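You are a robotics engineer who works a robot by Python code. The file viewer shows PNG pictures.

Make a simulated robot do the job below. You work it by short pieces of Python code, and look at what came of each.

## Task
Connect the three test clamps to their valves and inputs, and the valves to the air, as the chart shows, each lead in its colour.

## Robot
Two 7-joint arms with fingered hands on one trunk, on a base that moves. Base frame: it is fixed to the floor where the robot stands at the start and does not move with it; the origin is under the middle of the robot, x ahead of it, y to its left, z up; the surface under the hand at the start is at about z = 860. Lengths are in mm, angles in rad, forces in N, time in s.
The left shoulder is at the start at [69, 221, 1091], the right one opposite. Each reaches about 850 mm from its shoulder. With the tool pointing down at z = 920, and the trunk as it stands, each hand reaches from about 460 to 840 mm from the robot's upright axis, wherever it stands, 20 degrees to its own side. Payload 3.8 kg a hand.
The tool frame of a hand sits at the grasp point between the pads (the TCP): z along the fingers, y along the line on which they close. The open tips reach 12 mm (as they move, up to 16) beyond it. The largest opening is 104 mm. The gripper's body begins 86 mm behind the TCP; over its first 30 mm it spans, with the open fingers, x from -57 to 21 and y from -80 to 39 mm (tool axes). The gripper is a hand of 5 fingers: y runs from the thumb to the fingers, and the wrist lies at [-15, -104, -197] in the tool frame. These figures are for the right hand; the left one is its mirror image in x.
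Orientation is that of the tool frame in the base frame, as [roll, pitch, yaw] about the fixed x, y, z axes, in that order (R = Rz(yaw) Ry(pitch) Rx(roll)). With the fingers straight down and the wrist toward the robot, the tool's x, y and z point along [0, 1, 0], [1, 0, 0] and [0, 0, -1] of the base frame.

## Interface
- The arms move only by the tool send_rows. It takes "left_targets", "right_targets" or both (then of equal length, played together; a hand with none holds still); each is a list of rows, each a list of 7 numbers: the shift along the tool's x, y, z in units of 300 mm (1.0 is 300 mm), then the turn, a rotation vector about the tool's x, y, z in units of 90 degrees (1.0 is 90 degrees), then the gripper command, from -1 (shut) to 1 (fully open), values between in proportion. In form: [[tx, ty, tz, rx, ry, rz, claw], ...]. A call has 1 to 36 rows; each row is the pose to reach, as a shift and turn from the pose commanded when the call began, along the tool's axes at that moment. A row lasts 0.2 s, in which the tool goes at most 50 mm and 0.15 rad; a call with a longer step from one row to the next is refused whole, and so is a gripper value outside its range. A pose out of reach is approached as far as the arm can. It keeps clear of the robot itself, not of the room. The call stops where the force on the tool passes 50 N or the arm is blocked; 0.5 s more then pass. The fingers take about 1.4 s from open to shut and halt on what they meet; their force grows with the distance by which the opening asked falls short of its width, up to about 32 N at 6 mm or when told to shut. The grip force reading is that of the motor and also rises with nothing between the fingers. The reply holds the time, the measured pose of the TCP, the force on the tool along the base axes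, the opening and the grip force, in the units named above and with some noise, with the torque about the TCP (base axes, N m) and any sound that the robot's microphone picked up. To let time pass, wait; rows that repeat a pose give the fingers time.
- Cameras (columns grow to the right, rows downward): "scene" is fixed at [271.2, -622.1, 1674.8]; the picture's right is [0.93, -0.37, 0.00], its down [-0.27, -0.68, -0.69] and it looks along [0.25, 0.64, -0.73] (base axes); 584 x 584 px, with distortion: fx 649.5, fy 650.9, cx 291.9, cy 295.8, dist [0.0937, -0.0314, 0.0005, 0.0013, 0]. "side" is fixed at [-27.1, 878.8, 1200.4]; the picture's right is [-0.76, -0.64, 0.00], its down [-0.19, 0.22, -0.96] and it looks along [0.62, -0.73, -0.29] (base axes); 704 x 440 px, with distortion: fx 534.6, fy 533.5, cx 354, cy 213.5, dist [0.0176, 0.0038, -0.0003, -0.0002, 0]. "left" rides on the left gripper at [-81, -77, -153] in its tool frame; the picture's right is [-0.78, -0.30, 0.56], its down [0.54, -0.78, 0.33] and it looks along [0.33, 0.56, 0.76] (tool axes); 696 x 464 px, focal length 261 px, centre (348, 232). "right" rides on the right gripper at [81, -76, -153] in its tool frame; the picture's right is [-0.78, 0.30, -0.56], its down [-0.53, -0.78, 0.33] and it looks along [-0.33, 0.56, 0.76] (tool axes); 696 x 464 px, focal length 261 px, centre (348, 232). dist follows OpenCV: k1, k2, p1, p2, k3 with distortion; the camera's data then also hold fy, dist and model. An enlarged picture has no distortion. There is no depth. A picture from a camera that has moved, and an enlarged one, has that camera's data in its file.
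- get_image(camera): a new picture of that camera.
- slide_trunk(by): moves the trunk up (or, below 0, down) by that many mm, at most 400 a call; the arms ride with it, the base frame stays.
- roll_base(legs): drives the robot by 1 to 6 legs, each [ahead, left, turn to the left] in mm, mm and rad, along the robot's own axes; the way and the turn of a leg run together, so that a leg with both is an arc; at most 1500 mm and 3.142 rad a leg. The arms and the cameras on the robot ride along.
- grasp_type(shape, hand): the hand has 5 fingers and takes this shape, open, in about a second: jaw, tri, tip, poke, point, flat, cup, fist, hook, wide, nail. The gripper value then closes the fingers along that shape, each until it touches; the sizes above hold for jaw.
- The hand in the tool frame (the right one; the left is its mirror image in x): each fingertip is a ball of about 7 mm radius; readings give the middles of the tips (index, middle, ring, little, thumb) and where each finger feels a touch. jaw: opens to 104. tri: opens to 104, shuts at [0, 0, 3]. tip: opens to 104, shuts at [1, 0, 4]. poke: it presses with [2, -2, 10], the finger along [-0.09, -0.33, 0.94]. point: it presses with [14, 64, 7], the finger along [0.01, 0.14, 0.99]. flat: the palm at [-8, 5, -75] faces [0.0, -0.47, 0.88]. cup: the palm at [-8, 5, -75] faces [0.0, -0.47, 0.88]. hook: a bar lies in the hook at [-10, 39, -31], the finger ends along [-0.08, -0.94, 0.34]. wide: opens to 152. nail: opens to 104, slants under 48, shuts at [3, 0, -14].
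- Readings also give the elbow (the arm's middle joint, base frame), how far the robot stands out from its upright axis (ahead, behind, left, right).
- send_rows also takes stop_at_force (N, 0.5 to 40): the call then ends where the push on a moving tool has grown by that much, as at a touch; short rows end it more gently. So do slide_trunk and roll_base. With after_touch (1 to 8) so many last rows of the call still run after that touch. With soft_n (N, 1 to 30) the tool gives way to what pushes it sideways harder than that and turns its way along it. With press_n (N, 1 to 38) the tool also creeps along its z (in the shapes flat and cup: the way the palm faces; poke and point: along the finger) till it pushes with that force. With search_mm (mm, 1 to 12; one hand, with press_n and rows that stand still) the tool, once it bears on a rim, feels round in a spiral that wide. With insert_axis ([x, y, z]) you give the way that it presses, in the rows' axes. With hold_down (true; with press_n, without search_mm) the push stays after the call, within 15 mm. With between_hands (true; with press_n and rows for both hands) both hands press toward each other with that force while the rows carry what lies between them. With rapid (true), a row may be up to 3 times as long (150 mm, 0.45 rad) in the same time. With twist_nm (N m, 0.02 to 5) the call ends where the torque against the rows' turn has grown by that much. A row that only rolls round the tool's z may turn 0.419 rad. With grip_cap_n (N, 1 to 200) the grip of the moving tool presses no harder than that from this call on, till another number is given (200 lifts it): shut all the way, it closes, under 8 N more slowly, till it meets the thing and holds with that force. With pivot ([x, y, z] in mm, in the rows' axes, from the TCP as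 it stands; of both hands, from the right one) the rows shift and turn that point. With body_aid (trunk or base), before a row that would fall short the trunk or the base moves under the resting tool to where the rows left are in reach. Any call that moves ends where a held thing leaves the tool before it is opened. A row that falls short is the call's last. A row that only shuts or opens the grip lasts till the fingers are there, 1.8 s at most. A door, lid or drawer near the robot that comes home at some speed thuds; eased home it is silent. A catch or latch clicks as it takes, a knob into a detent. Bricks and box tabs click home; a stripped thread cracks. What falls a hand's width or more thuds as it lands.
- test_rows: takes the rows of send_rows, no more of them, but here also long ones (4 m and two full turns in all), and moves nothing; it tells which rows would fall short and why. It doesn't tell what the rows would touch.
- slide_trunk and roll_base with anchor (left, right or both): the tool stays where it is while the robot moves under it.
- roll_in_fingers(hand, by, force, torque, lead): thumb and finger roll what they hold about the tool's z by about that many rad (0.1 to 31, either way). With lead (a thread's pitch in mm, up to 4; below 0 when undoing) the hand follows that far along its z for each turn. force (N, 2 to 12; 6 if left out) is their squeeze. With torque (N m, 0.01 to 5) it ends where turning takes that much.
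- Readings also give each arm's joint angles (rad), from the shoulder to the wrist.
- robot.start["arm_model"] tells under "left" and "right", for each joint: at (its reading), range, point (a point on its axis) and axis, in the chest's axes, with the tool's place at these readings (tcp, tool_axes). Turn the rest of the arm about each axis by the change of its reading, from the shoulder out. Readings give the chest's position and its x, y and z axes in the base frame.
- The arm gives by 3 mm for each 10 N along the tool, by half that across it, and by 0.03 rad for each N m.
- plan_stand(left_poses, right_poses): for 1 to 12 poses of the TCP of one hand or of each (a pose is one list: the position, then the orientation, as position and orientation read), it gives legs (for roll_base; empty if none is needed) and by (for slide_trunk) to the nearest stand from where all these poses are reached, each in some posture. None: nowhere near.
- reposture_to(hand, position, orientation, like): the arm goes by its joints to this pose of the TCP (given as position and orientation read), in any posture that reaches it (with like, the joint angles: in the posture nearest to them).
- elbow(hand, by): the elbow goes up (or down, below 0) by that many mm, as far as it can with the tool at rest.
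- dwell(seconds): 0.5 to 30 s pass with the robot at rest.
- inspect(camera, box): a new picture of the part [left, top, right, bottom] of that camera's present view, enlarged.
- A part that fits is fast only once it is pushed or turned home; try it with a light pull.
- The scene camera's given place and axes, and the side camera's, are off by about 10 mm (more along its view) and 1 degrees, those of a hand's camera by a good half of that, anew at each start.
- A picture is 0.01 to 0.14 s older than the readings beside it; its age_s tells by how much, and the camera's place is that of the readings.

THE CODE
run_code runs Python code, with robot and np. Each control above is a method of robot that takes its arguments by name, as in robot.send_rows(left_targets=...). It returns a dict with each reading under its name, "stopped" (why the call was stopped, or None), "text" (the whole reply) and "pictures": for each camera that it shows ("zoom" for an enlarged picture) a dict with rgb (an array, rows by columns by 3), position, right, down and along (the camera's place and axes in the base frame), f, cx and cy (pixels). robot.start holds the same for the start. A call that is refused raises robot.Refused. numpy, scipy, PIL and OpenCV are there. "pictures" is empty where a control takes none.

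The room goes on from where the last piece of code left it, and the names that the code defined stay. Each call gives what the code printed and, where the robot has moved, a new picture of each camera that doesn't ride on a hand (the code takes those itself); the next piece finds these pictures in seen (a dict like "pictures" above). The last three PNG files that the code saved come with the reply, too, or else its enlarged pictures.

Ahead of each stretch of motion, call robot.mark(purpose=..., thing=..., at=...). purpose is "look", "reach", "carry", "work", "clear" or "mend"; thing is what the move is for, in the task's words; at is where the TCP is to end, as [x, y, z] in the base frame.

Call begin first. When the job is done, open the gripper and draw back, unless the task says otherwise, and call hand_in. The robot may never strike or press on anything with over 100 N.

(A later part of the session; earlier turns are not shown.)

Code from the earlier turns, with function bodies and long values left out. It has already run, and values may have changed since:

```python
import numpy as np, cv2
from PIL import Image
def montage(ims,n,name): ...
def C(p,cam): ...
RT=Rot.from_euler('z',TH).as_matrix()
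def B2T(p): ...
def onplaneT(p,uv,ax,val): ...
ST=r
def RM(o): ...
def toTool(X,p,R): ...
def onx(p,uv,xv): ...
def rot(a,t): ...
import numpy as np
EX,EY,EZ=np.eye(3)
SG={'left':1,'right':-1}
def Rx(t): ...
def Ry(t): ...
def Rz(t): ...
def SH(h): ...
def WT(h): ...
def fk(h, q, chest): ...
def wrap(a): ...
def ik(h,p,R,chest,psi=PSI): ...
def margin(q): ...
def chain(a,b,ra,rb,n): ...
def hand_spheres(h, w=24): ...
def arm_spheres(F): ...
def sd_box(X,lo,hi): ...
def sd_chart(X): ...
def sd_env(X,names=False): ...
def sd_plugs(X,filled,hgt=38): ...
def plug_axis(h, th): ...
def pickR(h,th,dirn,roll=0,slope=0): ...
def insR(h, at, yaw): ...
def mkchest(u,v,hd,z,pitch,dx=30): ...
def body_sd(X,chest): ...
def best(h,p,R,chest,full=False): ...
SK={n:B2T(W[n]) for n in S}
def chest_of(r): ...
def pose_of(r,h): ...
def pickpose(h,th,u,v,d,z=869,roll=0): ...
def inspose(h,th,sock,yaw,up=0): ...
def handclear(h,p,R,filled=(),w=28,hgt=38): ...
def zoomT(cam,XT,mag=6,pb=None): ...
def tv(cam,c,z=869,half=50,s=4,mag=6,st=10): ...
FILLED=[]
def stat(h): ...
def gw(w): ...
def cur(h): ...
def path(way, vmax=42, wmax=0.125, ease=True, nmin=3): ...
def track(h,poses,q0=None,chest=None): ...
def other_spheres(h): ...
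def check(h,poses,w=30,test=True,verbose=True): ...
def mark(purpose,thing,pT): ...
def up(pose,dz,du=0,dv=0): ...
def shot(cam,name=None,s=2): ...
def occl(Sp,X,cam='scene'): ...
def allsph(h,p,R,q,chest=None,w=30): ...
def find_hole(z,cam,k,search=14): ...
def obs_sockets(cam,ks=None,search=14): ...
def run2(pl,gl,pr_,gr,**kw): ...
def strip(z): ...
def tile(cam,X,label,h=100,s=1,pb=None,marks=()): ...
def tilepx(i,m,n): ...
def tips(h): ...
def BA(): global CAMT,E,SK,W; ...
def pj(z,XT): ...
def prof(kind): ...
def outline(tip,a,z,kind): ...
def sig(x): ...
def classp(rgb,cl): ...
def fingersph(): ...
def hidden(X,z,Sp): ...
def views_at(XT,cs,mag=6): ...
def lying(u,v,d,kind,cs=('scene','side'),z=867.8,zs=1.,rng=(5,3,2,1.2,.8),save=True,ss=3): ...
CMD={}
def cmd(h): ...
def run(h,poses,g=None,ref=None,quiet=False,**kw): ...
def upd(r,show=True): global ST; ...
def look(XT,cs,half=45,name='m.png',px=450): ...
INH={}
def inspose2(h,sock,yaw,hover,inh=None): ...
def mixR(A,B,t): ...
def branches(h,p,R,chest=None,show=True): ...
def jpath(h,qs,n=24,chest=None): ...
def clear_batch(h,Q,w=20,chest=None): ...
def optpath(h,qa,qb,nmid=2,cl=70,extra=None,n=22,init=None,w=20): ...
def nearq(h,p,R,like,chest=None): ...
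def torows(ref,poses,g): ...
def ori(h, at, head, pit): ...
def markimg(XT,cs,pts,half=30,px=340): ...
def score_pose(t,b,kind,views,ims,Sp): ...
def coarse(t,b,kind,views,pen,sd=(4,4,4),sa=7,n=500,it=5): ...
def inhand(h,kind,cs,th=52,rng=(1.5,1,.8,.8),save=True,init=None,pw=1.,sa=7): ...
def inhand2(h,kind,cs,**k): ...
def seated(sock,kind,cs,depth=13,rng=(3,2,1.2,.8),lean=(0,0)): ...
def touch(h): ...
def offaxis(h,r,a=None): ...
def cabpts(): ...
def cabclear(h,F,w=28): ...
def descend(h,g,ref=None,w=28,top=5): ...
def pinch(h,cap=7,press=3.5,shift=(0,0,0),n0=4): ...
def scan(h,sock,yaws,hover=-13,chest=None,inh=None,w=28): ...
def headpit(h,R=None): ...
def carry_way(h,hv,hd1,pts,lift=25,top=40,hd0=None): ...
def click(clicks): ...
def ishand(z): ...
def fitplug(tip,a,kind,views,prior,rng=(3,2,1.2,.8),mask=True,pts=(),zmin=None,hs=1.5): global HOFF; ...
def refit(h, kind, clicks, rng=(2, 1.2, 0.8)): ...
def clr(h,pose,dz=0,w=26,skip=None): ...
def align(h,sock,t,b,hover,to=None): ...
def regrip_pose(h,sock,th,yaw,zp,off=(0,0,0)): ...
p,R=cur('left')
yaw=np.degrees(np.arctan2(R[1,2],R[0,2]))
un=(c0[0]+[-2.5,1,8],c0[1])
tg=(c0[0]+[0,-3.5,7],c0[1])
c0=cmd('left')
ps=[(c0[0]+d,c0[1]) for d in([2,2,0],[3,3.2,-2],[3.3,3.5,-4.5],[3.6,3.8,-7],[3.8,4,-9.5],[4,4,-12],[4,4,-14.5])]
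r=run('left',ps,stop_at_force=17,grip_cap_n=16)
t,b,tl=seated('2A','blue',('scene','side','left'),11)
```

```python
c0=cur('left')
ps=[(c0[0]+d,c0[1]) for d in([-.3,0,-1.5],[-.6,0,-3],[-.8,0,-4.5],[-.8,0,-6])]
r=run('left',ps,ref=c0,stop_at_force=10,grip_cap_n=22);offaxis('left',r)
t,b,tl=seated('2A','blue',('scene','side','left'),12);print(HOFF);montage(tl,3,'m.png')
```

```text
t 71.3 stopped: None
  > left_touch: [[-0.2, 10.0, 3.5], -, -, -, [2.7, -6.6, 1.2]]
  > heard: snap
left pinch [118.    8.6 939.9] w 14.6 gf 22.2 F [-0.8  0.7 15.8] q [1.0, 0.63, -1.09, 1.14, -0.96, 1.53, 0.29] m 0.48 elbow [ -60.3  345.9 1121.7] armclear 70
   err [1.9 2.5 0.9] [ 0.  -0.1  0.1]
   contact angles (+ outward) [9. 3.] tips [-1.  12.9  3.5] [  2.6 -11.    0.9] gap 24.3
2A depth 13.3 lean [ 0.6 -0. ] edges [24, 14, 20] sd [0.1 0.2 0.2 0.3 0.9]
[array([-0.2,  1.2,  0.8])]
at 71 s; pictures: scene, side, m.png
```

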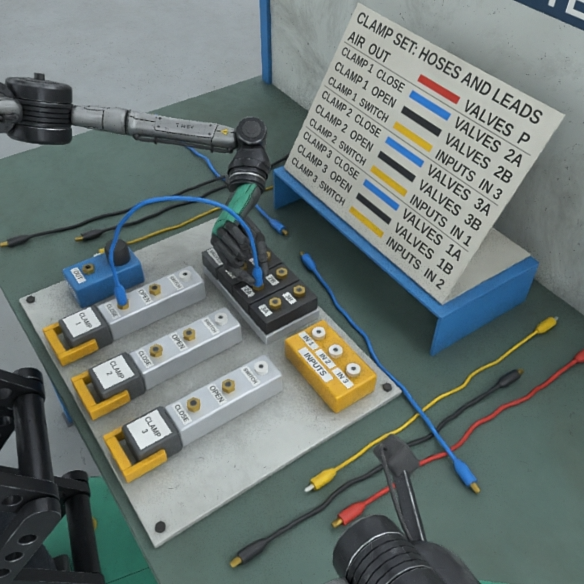

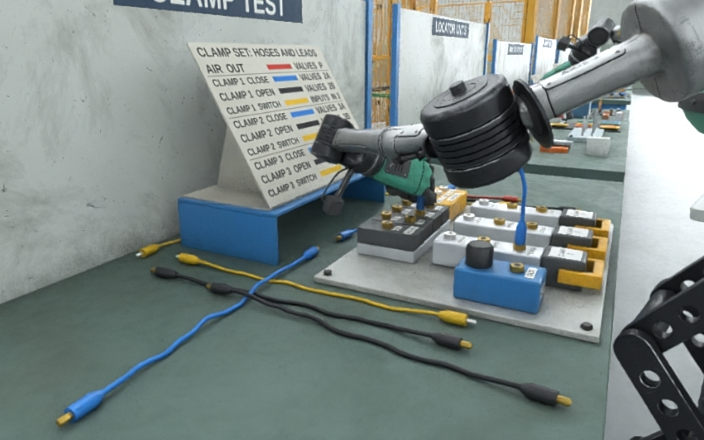

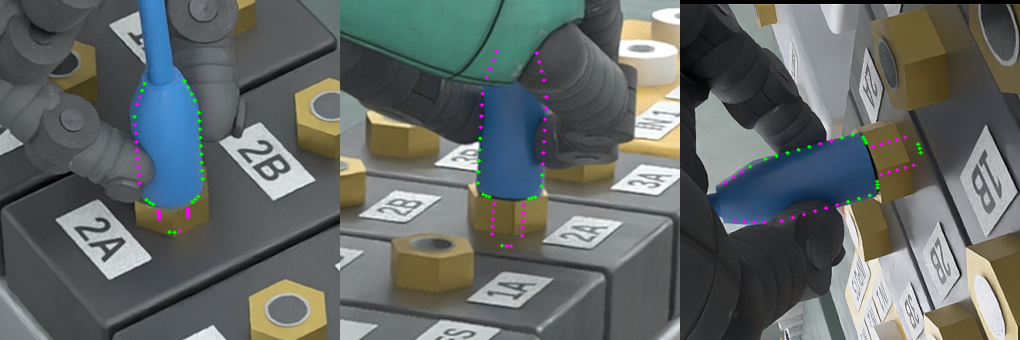

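```python
FILLED.append('2A')
def arch(a,b,lean=0):
    A,B=SK[a]+[0,0,36],SK[b]+[0,0,36];d=np.linalg.norm((B-A)[:2]);H=np.interp(d,[110,150,200,270,326],[183,175,160,135,100]);t=np.linspace(0,np.pi,15)
    n=np.cross(EZ,(B-A)/d);return A+(B-A)*((1-np.cos(t))/2)[:,None]+np.outer(np.sin(t)**.9*H,EZ*np.cos(lean)+n*np.sin(lean))
CAB=[arch('C1C','2A')]
ok=lying(-156,399,180,'black',('scene','side'))
ideal=lambda h,th=54:(np.array([0,-1.5,3.8])+plug_axis(h,np.radians(th))*30,plug_axis(h,np.radians(th)))
scan('left','C1O',range(-100,-30,10),inh=ideal('left'))
print('2B');scan('left','2B',range(-110,-50,10),inh=ideal('left'))
g=pickpose('left',52,ok[0],ok[1],ok[2],867.7);branches('left',*g)
```

```text
plug pinch u,v,dir,z,slope [-157.6  398.7  178.5  867.7    0.3] edges [14, 13] sd [0.2 0.6 0.4 1.  0.8]
-100 env 22 knob plugs 19 cab 20 [+1 0.64 [1.4, 1.1, -1.8, 1.7, -0.7, 1.4, 0.0]] [-1 0.20 [0.4, 0.9, -0.6, 1.7, 2.0, -1.8, -2.8]]
-90 env 25 cl0 plugs 13 cab 14 [+1 0.69 [0.9, 1.2, -1.2, 1.8, -0.8, 1.3, 0.2]] [-1 0.31 [0.2, 0.8, -0.4, 1.8, 1.9, -1.7, -2.7]]
-80 env 21 knob plugs 7 cab 8 [+1 0.58 [0.1, 1.0, -0.4, 1.9, -1.1, 1.4, 0.5]] [-1 0.41 [0.1, 0.8, -0.2, 1.9, 1.9, -1.6, -2.6]]
-70 env 18 knob plugs 3 cab 3 [+1 0.47 [-0.1, 0.7, -0.1, 2.0, -1.4, 1.5, 0.6]] [-1 0.47 [-0.1, 0.7, -0.1, 2.0, 1.8, -1.5, -2.5]]
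-60 env 18 knob plugs -5 cab -2 [+1 0.37 [-0.2, 0.4, 0.2, 2.1, -1.6, 1.6, 0.7]] [-1 0.37 [-0.2, 0.4, 0.2, 2.1, 1.5, -1.6, -2.4]]
-50 env 19 knob plugs -9 cab -7 [+1 0.27 [-0.3, 0.1, 0.3, 2.2, -1.8, 1.7, 0.8]] [-1 0.27 [-0.3, 0.1, 0.3, 2.2, 1.3, -1.7, -2.4]]
-40 env 22 knob plugs -4 cab -7 [+1 0.17 [-0.4, 0.0, 0.3, 2.3, -2.0, 1.6, 0.8]] [-1 0.17 [-0.4, 0.0, 0.3, 2.3, 1.2, -1.6, -2.3]]
2B
-110 env -17 chart plugs 12 cab 21 
-100 env -2 stand plugs 10 cab 14 
-90 env 24 stand plugs 9 cab 8 [+1 0.25 [1.5, 0.4, -2.3, 0.7, -0.0, 1.6, -0.2]] [-1 0.09 [1.6, -0.2, 2.4, 0.7, -1.6, -1.9, 2.6]]
-80 env 25 valves plugs 3 cab 2 [+1 0.48 [1.5, 0.6, -2.1, 1.0, -0.2, 1.3, -0.0]] [-1 0.24 [0.8, 0.4, -0.5, 1.0, 1.7, -1.7, -2.8]]
-70 env 25 valves plugs -2 cab -4 [+1 0.70 [1.4, 0.7, -1.9, 1.2, -0.3, 1.1, 0.2]] [-1 0.40 [0.7, 0.4, -0.4, 1.2, 1.7, -1.6, -2.6]]
-60 env 25 valves plugs -8 cab -6 [+1 0.89 [1.3, 0.8, -1.6, 1.4, -0.6, 0.9, 0.4]] [-1 0.55 [0.6, 0.5, -0.4, 1.4, 1.6, -1.4, -2.4]]
   q6+1 0.76 [0.07, 1.73, -0.94, 1.74, -0.68, 1.25, 1.54] elbow [-218.2  531.4 1277.3]
   q6-1 0.54 [1.29, 1.71, -2.02, 1.74, 2.29, -1.35, -1.49] elbow [-250.9  540.1 1247.3]
at 71 s; pictures: m.png
```

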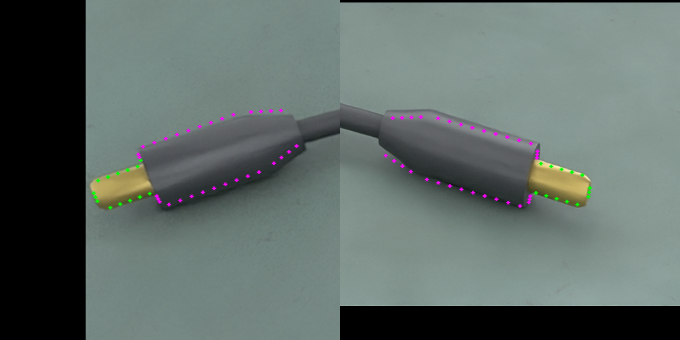

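```python
for z,c,h_,s in FT:
    for X in([-150,399,868],[-150,399,874],[-150,415,861],[-150,385,861]):
        u=pj(z,X)[0].astype(int);print(z['rgb'][u[1]-2:u[1]+3,u[0]-2:u[0]+3].reshape(-1,3).mean(0),end=' ')
    print()
def classp(rgb,cl):
    r,g,b=[rgb[...,i] for i in range(3)];s=r+g+b+30
    if cl=='blue':return sig(((b-r)/s-.13)/.03)
    if cl=='red':return sig(((r-g)/s-.13)/.03)
    if cl in('yellow','brass'):return sig(((r-b)/s-.09)/.025)
    if cl=='black':return sig((.034-(g-r)/s)/.006)*sig((330-s)/25)*sig((.09-abs(r-b)/s)/.015)
    if cl=='silver':return sig((.03-(g-r)/s)/.005)*sig((s-230)/25)*sig((.07-abs(r-b)/s)/.015)
ok=lying(-157,399,179,'black',('scene','side'),rng=(2.5,1.5,1,.8))
g=pickpose('left',52,ok[0],ok[1],ok[2],867.7)
def hdir(R):
    n=R[:,2].copy();n[2]=0;return n/np.linalg.norm(n)
c0=cur('left');c0=(c0[0]+[0,0,4],c0[1]);nout=hdir(c0[1])
a_=(c0[0]-nout*45+[0,0,45],c0[1]);qa=track('left',path([c0,a_]))[-1];b_=up(g,80,15,0);qb=nearq('left',*b_,[.9,1.7,-1.6,1.8,-.8,1.35,1.6])
Q,pp=optpath('left',qa,qb,cl=60,extra=lambda F:np.maximum(0,40-cabclear('left',F))/5)
ps=path([c0]+pp+[up(g,35,4,0)],vmax=42,wmax=.135);check('left',ps,28);
for (p,R),q in list(zip(ps,track('left',ps)))[::3]:print(p,q.round(2).tolist())
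```

```text
[65.2 68.5 71.6] [77.2 81.7 83.4] [74.3 77.4 80.1] [60.8 73.  69. ] 
[58.7 61.6 64.3] [71.5 74.8 76.7] [ 88.1 105.3  98.3] [64.8 67.8 70.8] 
plug pinch u,v,dir,z,slope [-157.6  396.9  174.3  868.2   -0.5] edges [29, 27] sd [0.2 0.1 0.1 0.3 0.2]
opt cost 18 clear 60 body 232 len 441 rot 2.03
20 rows; min: hand 28@0, plugs 6@0, arm 77@0, other 456@0, body 212@0, joint% 35@7 valves  jump 0.63 qend [1.16, 1.75, -1.8, 1.81, -0.89, 1.44, 1.7]
   test: every row is in reach
[117.7  17.7 955.8] [1.02, 0.66, -1.09, 1.17, -0.94, 1.54, 0.31]
[101.1 101.1 994.7] [1.01, 0.9, -1.04, 1.37, -0.87, 1.62, 0.54]
[  62.5  181.3 1000.7] [0.94, 1.13, -1.01, 1.53, -0.81, 1.65, 0.89]
[ 14.9 253.5 998.9] [0.93, 1.37, -1.09, 1.66, -0.75, 1.63, 1.16]
[-38.9 314.8 984.4] [1.38, 1.57, -1.68, 1.76, -0.74, 1.59, 1.39]
[-99.9 367.9 961.5] [1.26, 1.72, -1.68, 1.83, -0.82, 1.57, 1.64]
[-150.7  396.7  915.1] [1.09, 1.77, -1.72, 1.83, -0.88, 1.45, 1.7]
at 71 s; pictures: scene, side, m.png
```

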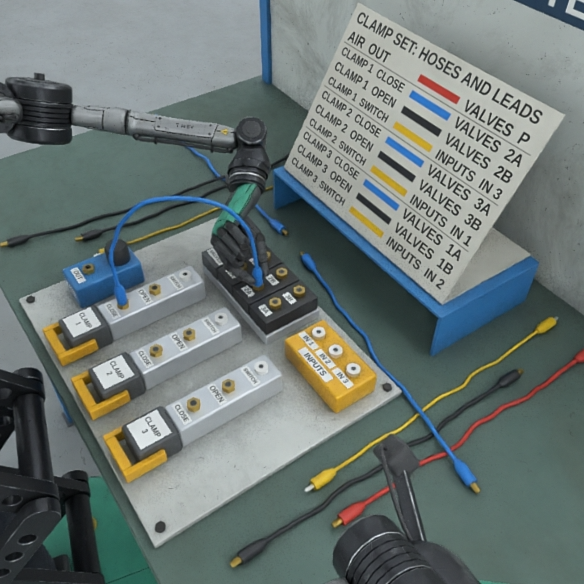

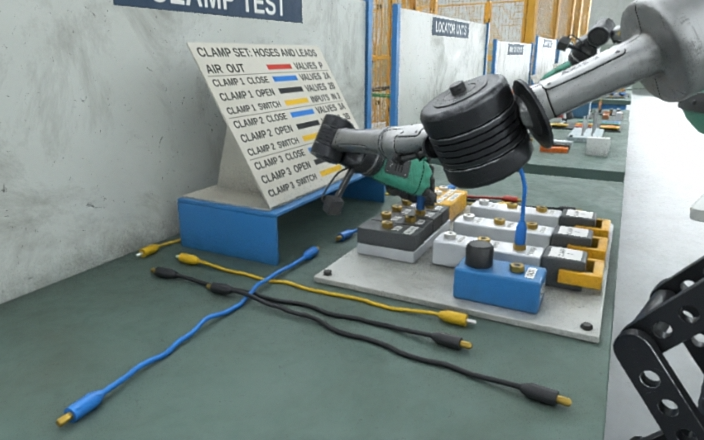

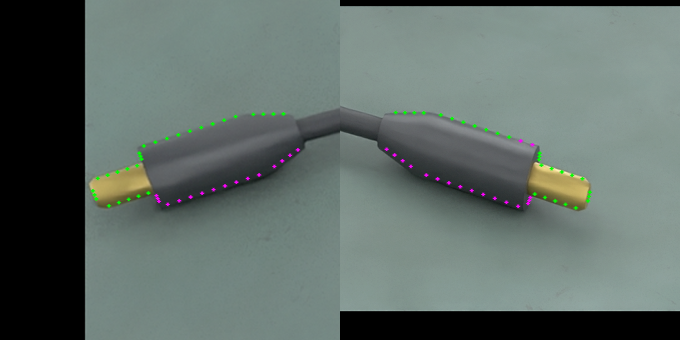

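```python
def release(h,thing,w=26,tug=3):
    c=cur(h);F=(np.array(ST[h+'_ft_force'])@RT);d=(F[2]+tug)/1.45;lat=np.r_[F[:2]/2.5,0]
    mark('clear',thing,c[0]+[0,0,5])
    ps=[(c[0]+lat*f+[0,0,d*f],c[1]) for f in(.5,1,1)]+[(c[0]+lat+[0,0,d-tug/1.45],c[1])]*2
    r=run(h,ps,g=[-1,-1,-1,gw(w),gw(w)],ref=c);CMD[h]=None;return r
release('left','blue lead in VALVES 2A')
c0=cur('left');ps=path([c0]+pp+[up(g,35,4,0)],vmax=42,wmax=.135)
mark('reach','black lead',g[0])
r=run('left',ps,g=gw(28))
oh,tl=lying(ok[0],ok[1],ok[2],'black',('left',),zs=.2,ss=.5,rng=(3,2,1.2,.8),save=False)
t,b,tl2=seated('2A','blue',('scene','side'));t,b,tl3=seated('C1C','blue',('scene','side'));montage(tl+tl2+tl3,5,'m.png')
```

```text
t 72.8 stopped: None
left pinch [117.6   6.4 941.4] w 27.4 gf 0.1 F [-0.1 -0.5 -1. ] q [1.01, 0.64, -1.09, 1.17, -0.97, 1.53, 0.31] m 0.48 elbow [ -58.6  349.6 1121.9] armclear 73
   err [-0.  -2.5 -9.3] [0.6 0.  0.1]
t 77.5 stopped: None
left pinch [-154.   397.7  905.7] w 27.1 gf 0.1 F [-0.6  0.   0.5] q [0.69, 1.76, -1.4, 1.82, -0.81, 1.38, 1.65] m 0.62 elbow [-242.6  538.4 1281.5] armclear 137
   err [-0.4  0.8  3. ] [ 0.2 -0.2  0.1]
plug pinch u,v,dir,z,slope [-156.5  398.2  173.8  867.8    0. ] edges [24] sd [0.2 0.2 0.2 0.4 0.3]
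2A depth 14.1 lean [-3.7 -6.4] edges [35, 0] sd [0.3 0.6 0.7 0.3 0.7]
C1C depth 12.6 lean [ 0.1 -5.3] edges [24, 35] sd [0.1 0.2 0.2 0.5 0.6]
at 78 s; pictures: scene, side, m.png
```

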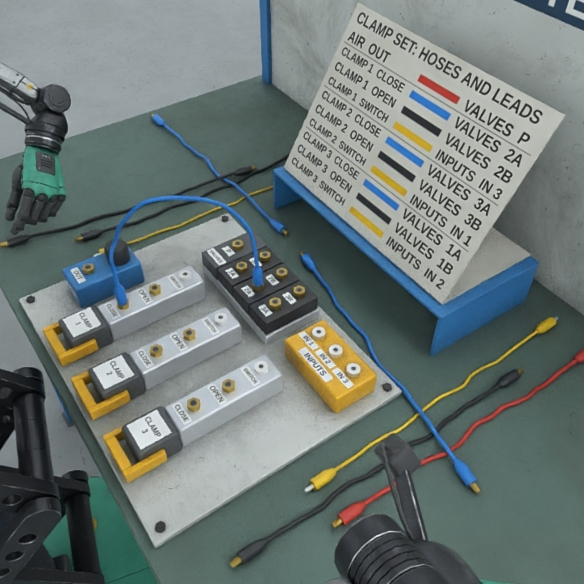

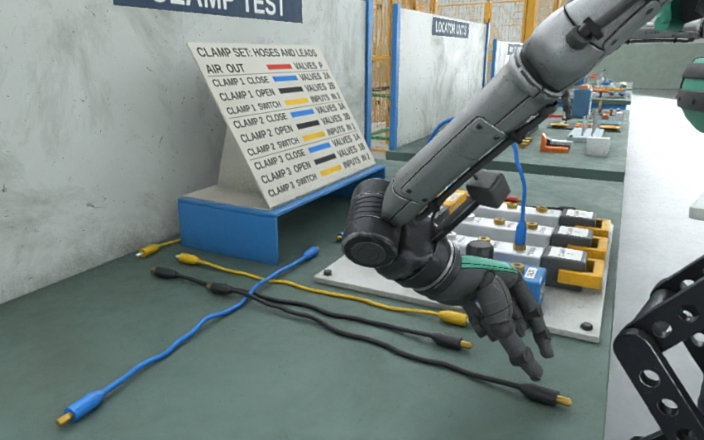

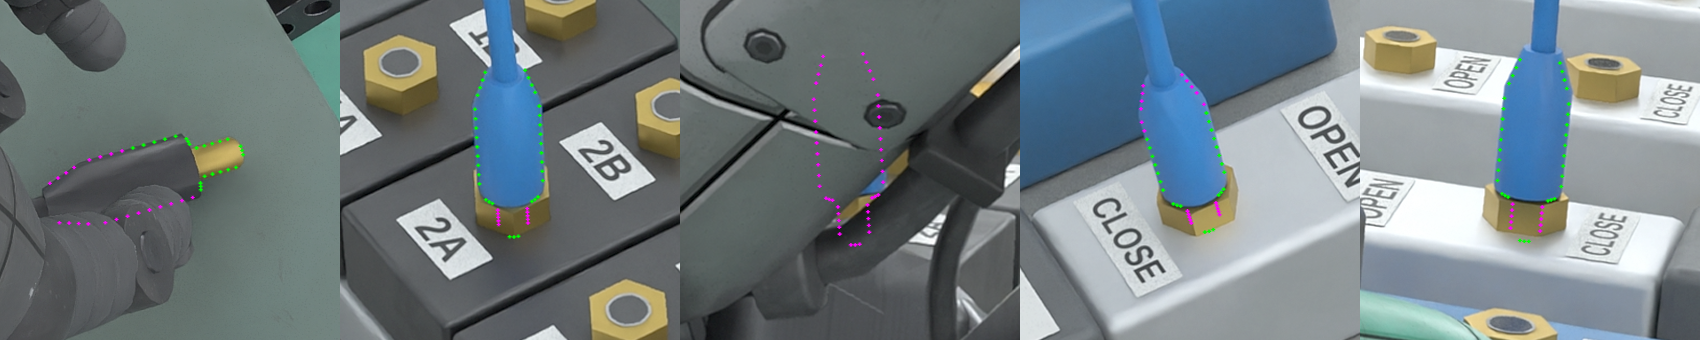

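```python
def grab(h,o,kind,th=52,w=27,cap=8,press=4,cs=('scene','side'),fwd=0,z=None,rl=3):
    d=np.radians(o[2]);g=pickpose(h,th,o[0]+fwd*np.cos(d),o[1]+fwd*np.sin(d),o[2],z or 867.7,-rl*SG[h]*np.sign(th));g=(g[0]+g[1]@[0,1.,0],g[1])
    e=cmd(h)[0]-cur(h)[0];g=(g[0]+e*[.5,.5,0],g[1])
    run(h,path([cmd(h),up(g,3.5)],vmax=16),g=gw(w))
    r=pinch(h,cap=cap,press=press,n0=3)
    f=np.array(ST[h+'_fingertips']);a0=plug_axis(h,np.radians(th));INH[h]=((f[0]+f[4])/2+a0*30,a0)
    print('tips',f[0],f[4])
    p,R=cur(h);V=views_at(p+R@(INH[h][0]-a0*15),tuple(cs)+(h,));tw=p+R@INH[h][0];aw=R@a0
    t,b,tl,n,sd=fitplug(tw,aw,kind,V,lambda t,b:np.r_[(t-tw)/3,np.cross(b,aw)/np.radians(6)],(3,2,1.2,.8))
    t=t+HOFF[0] if HOFF else t
    INH[h]=((t-p)@R,b@R);report(h);print('edges',n,HOFF);montage(tl,len(tl),'m.png');return r
def report(h):
    t,a=INH[h];f=np.array(ST[h+'_fingertips']);m=(f[0]+f[4])/2;cl=f[0]-f[4];cl/=np.linalg.norm(cl);d=t-m;al=d@a;d=d-a*al;n=np.cross(cl,a);n*=np.sign(n[2])
    print('in hand: theta %.1f skew %.1f pinch from tip %.1f lateral %.1f outward %.1f'%(np.degrees(np.arctan2(a[0]*-SG[h],a[2])),np.degrees(np.arcsin(a[1])),al,d@cl,d@n))
r=grab('left',oh,'black')
```

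```text
t 78.7 stopped: None
left pinch [-156.2  398.3  872.3] w 27.1 gf 0.2 F [-0.1 -0.1  0.2] q [0.65, 1.69, -1.41, 1.79, -0.87, 1.32, 1.67] m 0.69 elbow [-234.4  538.7 1262.3] armclear 109
   err [0.2 1.5 1.2] [ 0.  -0.   0.1]
t 81.7 stopped: None
  > left_mean force: [-0.04, -0.14, 2.15]
  > left_touch: [[0.8, 8.3, 5.9], -, -, -, [-0.2, -7.0, 3.3]]
  > right_mean force: [-0.08, 0.06, 0.05]
left pinch [-157.6  397.4  869. ] w 12.6 gf 8.4 F [-1.2  0.1  4.8] q [0.65, 1.68, -1.41, 1.78, -0.87, 1.31, 1.66] m 0.70 elbow [-232.1  534.9 1261.5] armclear 107
   err [-1.2  0.6 -2.1] [-0.1  0.1  0. ]
tips [-1.8 12.1  3.9] [  1.  -13.6   3.2]
in hand: theta 51.4 skew 0.5 pinch from tip 28.4 lateral -0.6 outward 1.4
edges [19, 14, 25] [array([1.7, 1.4, 0.2])]
at 82 s; pictures: scene, side, m.png
```

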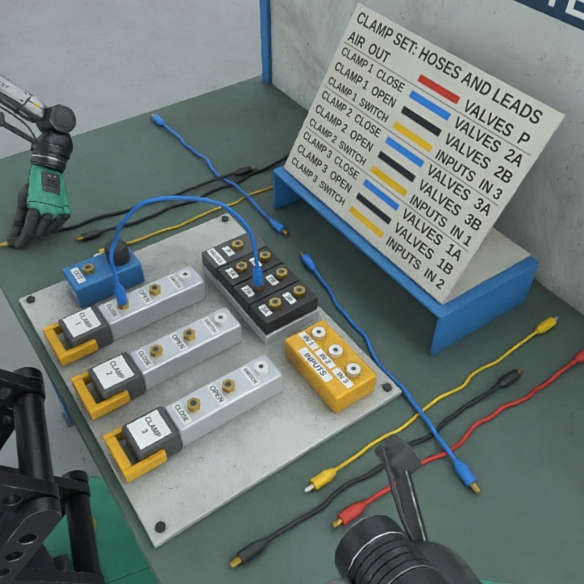

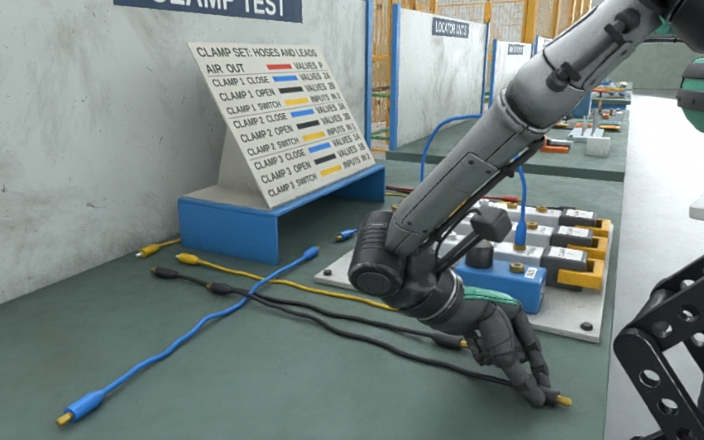

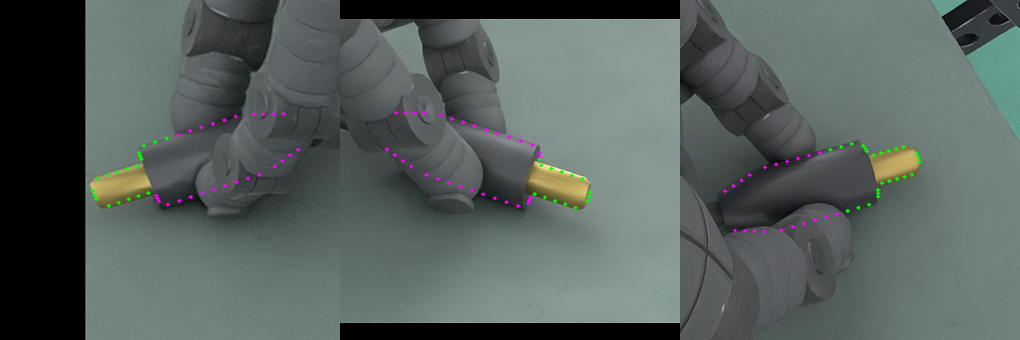

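```python
def cabcheck(h,ps):
    F=dict(p=np.array([p for p,R in ps]),R=np.array([R for p,R in ps]));c=cabclear(h,F,18);print('   cable clear min %.0f@%d'%(c.min(),c.argmin()))
hv=inspose2('left','C1O',-82,12)
way=carry_way('left',hv,98,[((-175,400,935),.2,.2),((-175,380,1005),.65,.68),((-55,240,1030),.95,.95)],lift=18)
ps=path(way,vmax=36,wmax=.125);o=check('left',ps,15);cabcheck('left',ps)
print(track('left',ps)[::4].round(2).tolist())
```

```text
25 rows; min: hand 19@0, plugs 20@24, arm 116@0, other 476@12, body 160@20, joint% 18@12 table  jump 0.19 qend [1.44, 1.28, -1.85, 1.97, -0.64, 1.09, 0.24]
   test: every row is in reach
   cable clear min 5@22
[[0.74, 1.71, -1.48, 1.8, -0.88, 1.33, 1.68], [0.86, 2.03, -1.49, 2.16, -0.99, 1.28, 1.4], [0.98, 2.25, -1.51, 2.28, -0.91, 1.32, 0.87], [1.2, 2.38, -1.6, 2.32, -0.87, 1.46, 0.4], [1.23, 1.95, -1.5, 2.17, -0.69, 1.45, 0.32], [1.59, 1.52, -1.83, 2.09, -0.66, 1.27, 0.37], [1.44, 1.28, -1.85, 1.97, -0.64, 1.09, 0.24]]
at 82 s; pictures: scene, side
```

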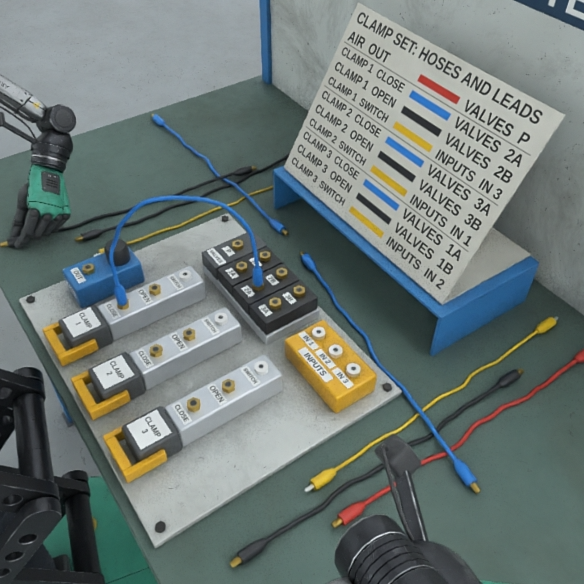

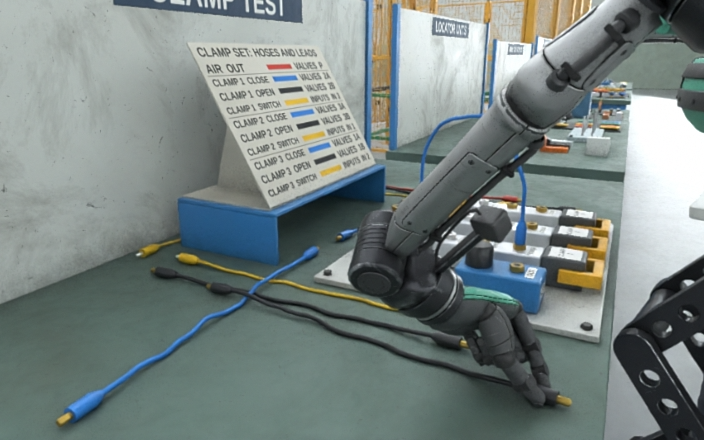

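```python
mark('carry','black lead to CLAMP 1 OPEN',hv[0])
r=run('left',ps,grip_cap_n=10);offaxis('left',r)
def hovermeas(h,kind,sock,cs=('scene','side'),rng=(3.5,2.5,1.5,1,.8),sa=8,co=False):
    p,R=cur(h);t0,a0=INH[h];V=views_at(p+R@(t0-a0*15),tuple(cs)+(h,));tw=p+R@t0;aw=R@a0;f=np.array(ST[h+'_fingertips']);mw=p+R@(f[0]+f[4])/2
    def prior(t,b):
        d=mw-t;al=-(d@b);return np.r_[(d+b*al)/3,(al-t0@a0+(f[0]+f[4])@a0/2)/3,np.cross(b,aw)/np.radians(sa)]
    t,b=(tw,aw) if not co else coarse(tw,aw,kind,V,prior,(2.5,2.5,2.5),sa,250,4)
    t,b,tl,n,sd=fitplug(t,b,kind,V,prior,rng,zmin=SK[sock][2]);INH[h]=((t-p)@R,b@R);report(h)
    print('tip-socket',t-SK[sock],'lean',np.degrees(b[:2]),'edges',n,'sd',sd,HOFF)
    montage(tl+markimg(SK[sock]+[0,0,8],tuple(cs)+(h,),[SK[sock],t]),len(tl),'m.png');return t,b
t,b=hovermeas('left','black','C1O',co=True)
```

```text
t 83.6 stopped: stopped in row 8 (left hand): the held thing left the tool; the commanded pose is now the measured one
left pinch [-174.2  400.8  941.3] w 0.6 gf 1.1 F [-0.  -0.1 -0.8] q [0.76, 2.08, -1.4, 2.19, -0.93, 1.24, 1.28] m 0.32 elbow [-308.9  531.  1349.4] armclear 215
   err [-148.2  300.2  -17.6] [56.8 41.1 50.9]
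   no touch
in hand: theta 50.2 skew 0.1 pinch from tip 20.4 lateral -2.0 outward -1.4
tip-socket [-168.2  314.5   15. ] lean [-47.3  22.6] edges [0, 10, 3] sd [0.5 1.9 1.2 1.2 2.8] [array([ 0.1,  0.3, -0.1])]
at 84 s; pictures: scene, side, m.png
```

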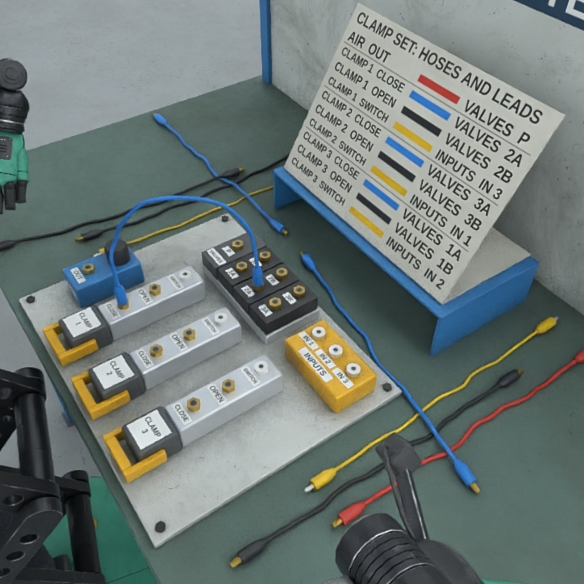

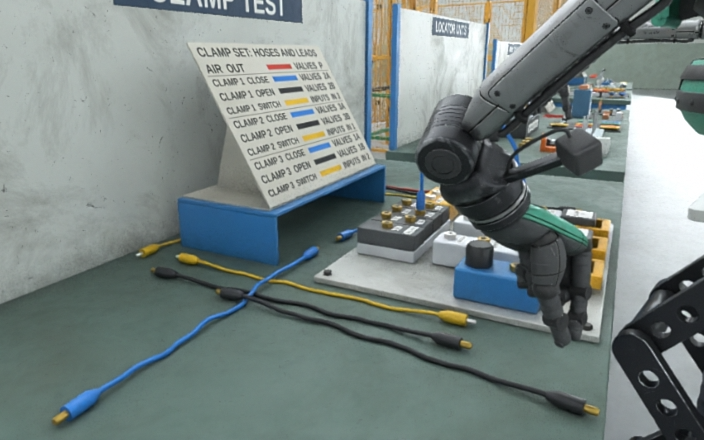

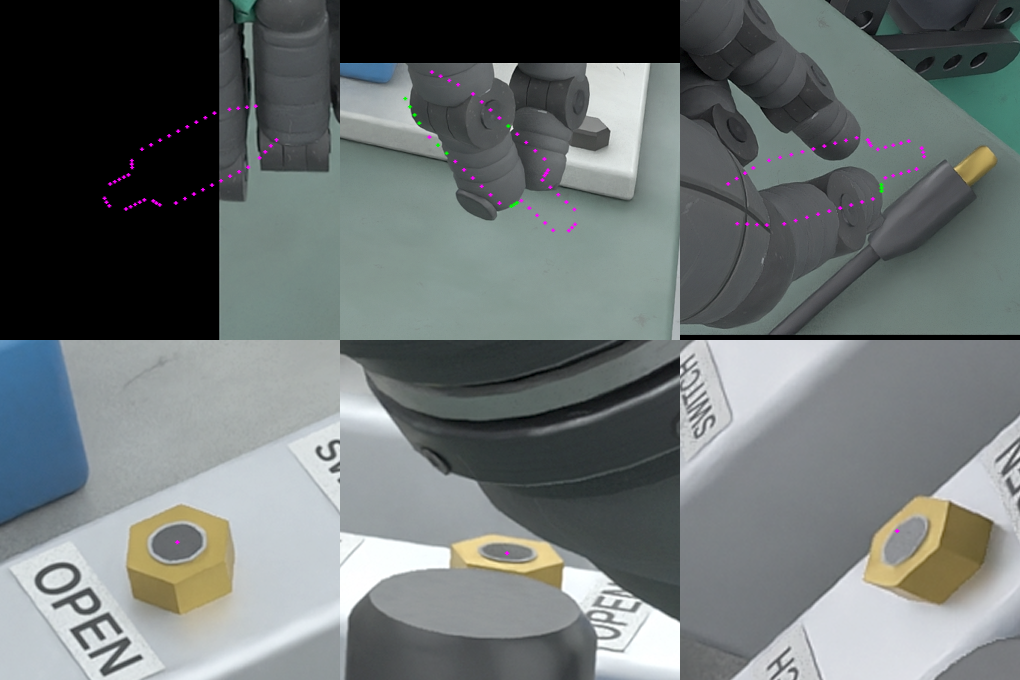

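```python
X=onplaneT(C(seen['side'],'side'),(572,404),2,868);print(X)
o,tl=lying(X[0],X[1],172,'black',('side','left'),rng=(4,3,2,1.2,.8),save=False)
oh,tl2=lying(o[0],o[1],o[2],'black',('left',),zs=.2,ss=.5,rng=(3,2,1.2,.8),save=False)
montage(tl+tl2+[cv2.resize(tv(c,(265,350)),(340,340)) for c in('scene','side')],5,'m.png')
```

```text
[-188.6  401.2  868. ]
plug pinch u,v,dir,z,slope [-182.9  401.8  170.1  867.5    5.7] edges [21, 35] sd [0.2 1.2 0.8 0.2 0.6]
plug pinch u,v,dir,z,slope [-182.2  399.5  171.6  867.8    0. ] edges [32] sd [0.2 0.1 0.2 0.2 0.3]
at 84 s; pictures: m.png
```

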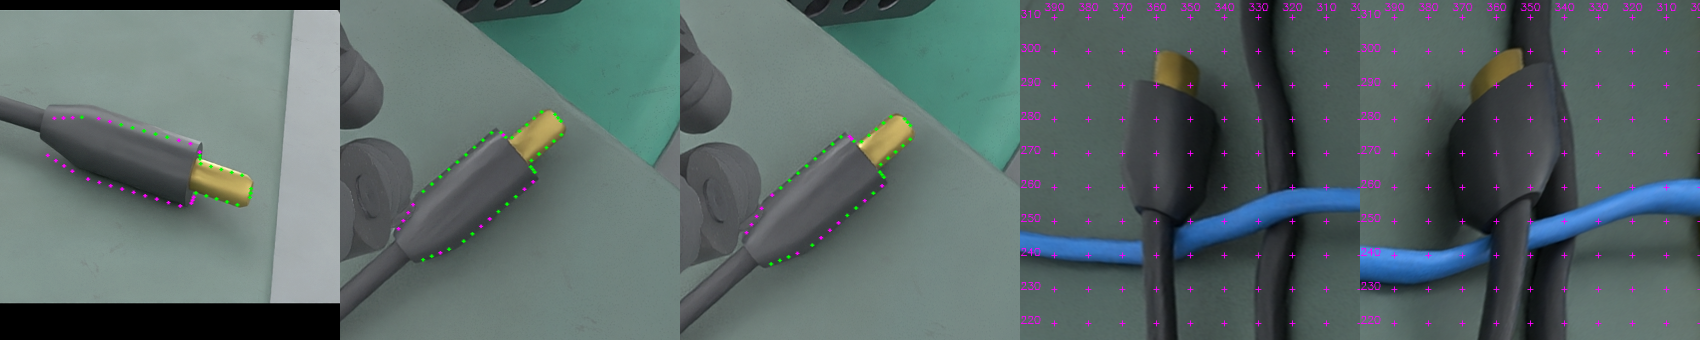

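```python
g=pickpose('left',52,oh[0],oh[1],oh[2],867.7,-1.5);mark('mend','black lead',g[0])
c0=cur('left');CMD['left']=c0
ps=path([c0,up(g,30,2,0),up(g,18)],vmax=22);run('left',ps,g=gw(27))
oh=lying(oh[0],oh[1],oh[2],'black',('left',),zs=.2,ss=.5,rng=(3,2,1.2,.8),save=False)[0]
r=grab('left',oh,'black',cap=18,cs=('side',),rl=1.5)
```

```text
t 85.5 stopped: None
left pinch [-181.8  398.9  884.3] w 28.1 gf 0.0 F [ 0.6  0.5 -1. ] q [0.61, 1.77, -1.4, 1.88, -0.87, 1.3, 1.62] m 0.63 elbow [-244.5  539.5 1279.6] armclear 121
   err [ 0.5 -0.7 -1.4] [ 0.3  0.  -0.1]
plug pinch u,v,dir,z,slope [-181.8  399.2  170.8  867.8    0. ] edges [29] sd [0.2 0.1 0.2 0.2 0.3]
t 86.5 stopped: None
left pinch [-182.4  398.3  870.8] w 28.1 gf 0.0 F [ 0.7 -0.8 -0.3] q [0.6, 1.73, -1.42, 1.86, -0.88, 1.28, 1.61] m 0.66 elbow [-238.4  537.2 1275. ] armclear 106
   err [-0.2 -0.2 -0.4] [ 0.3 -0.1  0.1]
t 89.1 stopped: None
  > left_mean force: [-0.03, -0.41, 3.11]
  > left_touch: [[-0.4, 7.4, 5.3], -, -, -, [0.5, -7.7, 3.1]]
  > right_mean force: [0.0, -0.11, -0.11]
left pinch [-183.4  398.3  869.4] w 11.1 gf 18.5 F [-2.  -0.1  3.9] q [0.6, 1.73, -1.42, 1.85, -0.88, 1.28, 1.61] m 0.66 elbow [-235.   537.2 1269.5] armclear 105
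   err [-1.2 -0.3 -1.8] [ 0.3 -0.1  0.1]
tips [-1.1 11.   4.5] [ -0.4 -13.2   2. ]
in hand: theta 49.8 skew -2.7 pinch from tip 26.9 lateral -1.7 outward 1.2
edges [15, 22] [array([ 3.1,  0.3, -0.5])]
at 89 s; pictures: scene, side, m.png
```

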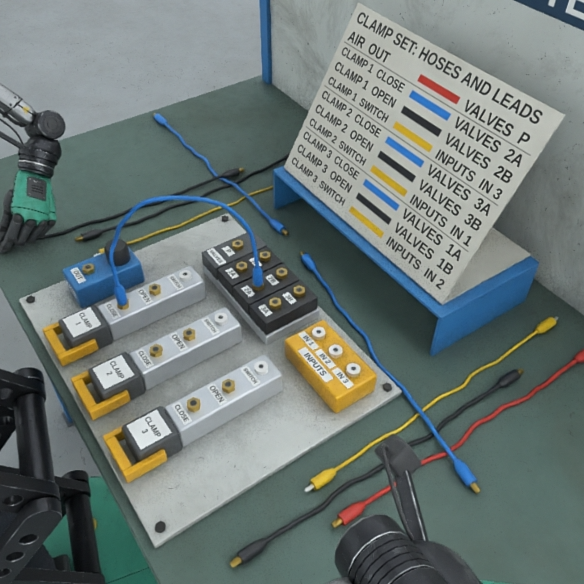

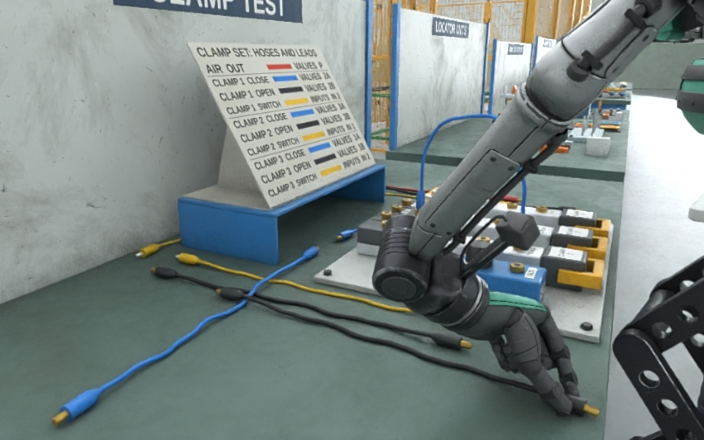

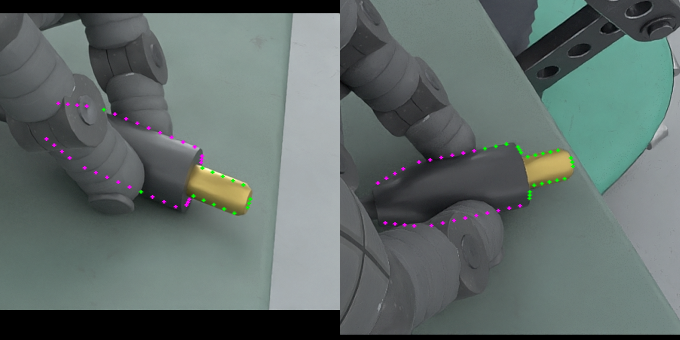

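```python
hv=inspose2('left','C1O',-82,12)
way=carry_way('left',hv,98,[((-172,410,935),.3,.03),((-160,425,1030),.85,.3),((-90,300,1045),1,.75),((-35,180,1020),1,1)],lift=16)
ps=path(way,vmax=28,wmax=.115);o=check('left',ps,15);cabcheck('left',ps)
k=int(np.argmin([np.linalg.norm(p-way[3][0]) for p,R in ps]))+1;print(k)
mark('carry','black lead to CLAMP 1 OPEN',hv[0])
r=run('left',ps[:k]);offaxis('left',r)
```

```text
29 rows; min: hand 18@0, plugs 18@28, arm 113@0, other 484@28, body 163@25, joint% 21@11 table  jump 0.76 qend [0.35, 1.13, -0.6, 1.97, -1.0, 1.34, 0.57]
   test: every row is in reach
   cable clear min 4@26
12
t 92.2 stopped: None
  > left_touch: [[-0.9, 6.7, 5.2], -, -, -, [0.4, -7.9, 3.8]]
left pinch [-158.1  425.7 1025.7] w 11.0 gf 8.4 F [ 0.3  0.  -0.9] q [0.86, 2.12, -1.16, 2.3, -1.09, 1.7, 0.86] m 0.21 elbow [-325.1  528.6 1354.5] armclear 294
   err [ 1.4  0.3 -1.3] [ 0.  -0.1 -0.1]
   contact angles (+ outward) [14. 11.] tips [-1.  12.7  3.3] [ -0.5 -14.4   3. ] gap 27.1
at 92 s; pictures: scene, side
```

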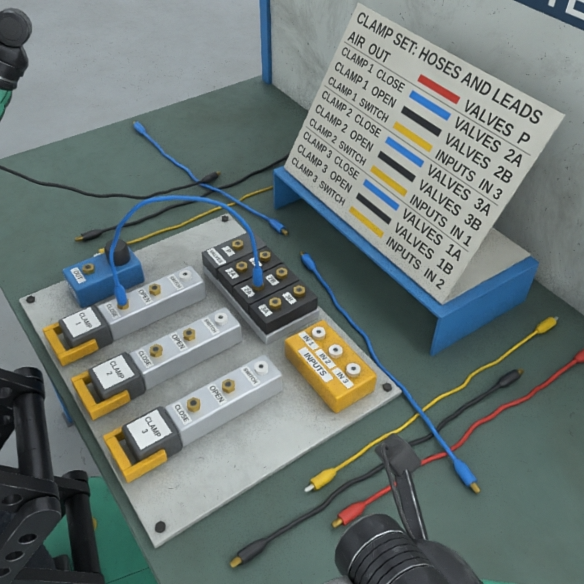

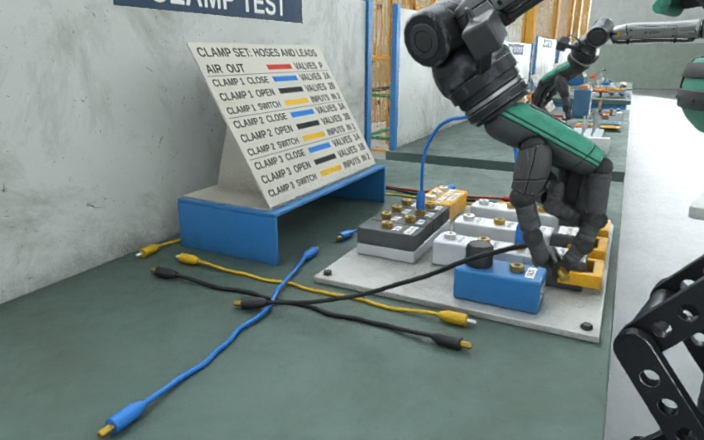

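```python
r=run('left',ps[k:]);offaxis('left',r)
if not r['stopped']:t,b=hovermeas('left','black','C1O',co=True)
```

```text
t 97.6 stopped: stopped in row 13 (left hand): the held thing left the tool; the commanded pose is now the measured one
  > heard: thud
left pinch [ -36.5  179.7 1018.2] w 0.0 gf 7.4 F [-0.1 -0.4 -0.4] q [0.94, 1.57, -1.2, 2.04, -0.63, 1.35, 0.34] m 0.47 elbow [-202.6  526.7 1250. ] armclear 203
   err [-10.3  83.5  59.4] [ 1.   0.2 -0.3]
   no touch
at 98 s; pictures: scene, side
```

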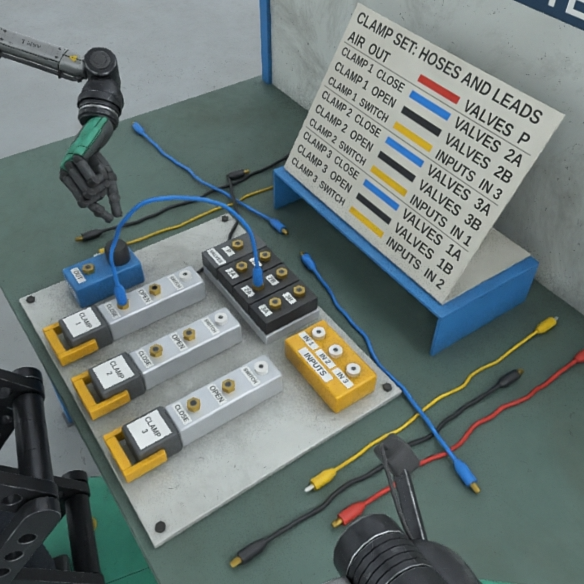

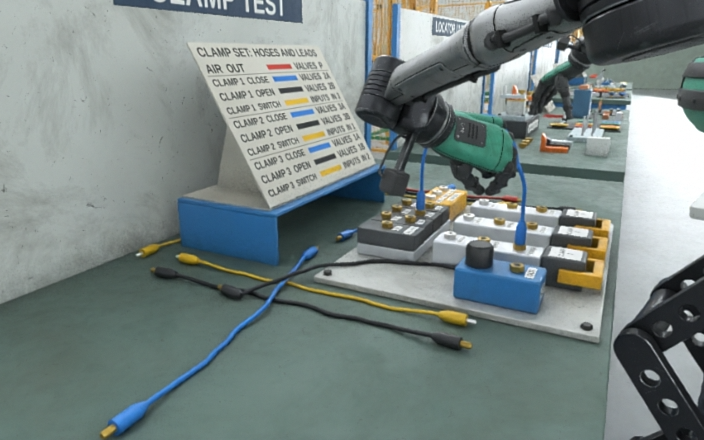

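```python
shot('left','left')
Image.fromarray(zoomT('scene',[40,200,880],3)['rgb']).save('z1.png');Image.fromarray(zoomT('side',[80,230,880],2.5)['rgb']).save('z2.png')
```

```text
at 98 s; pictures: left.png, z1.png, z2.png
```

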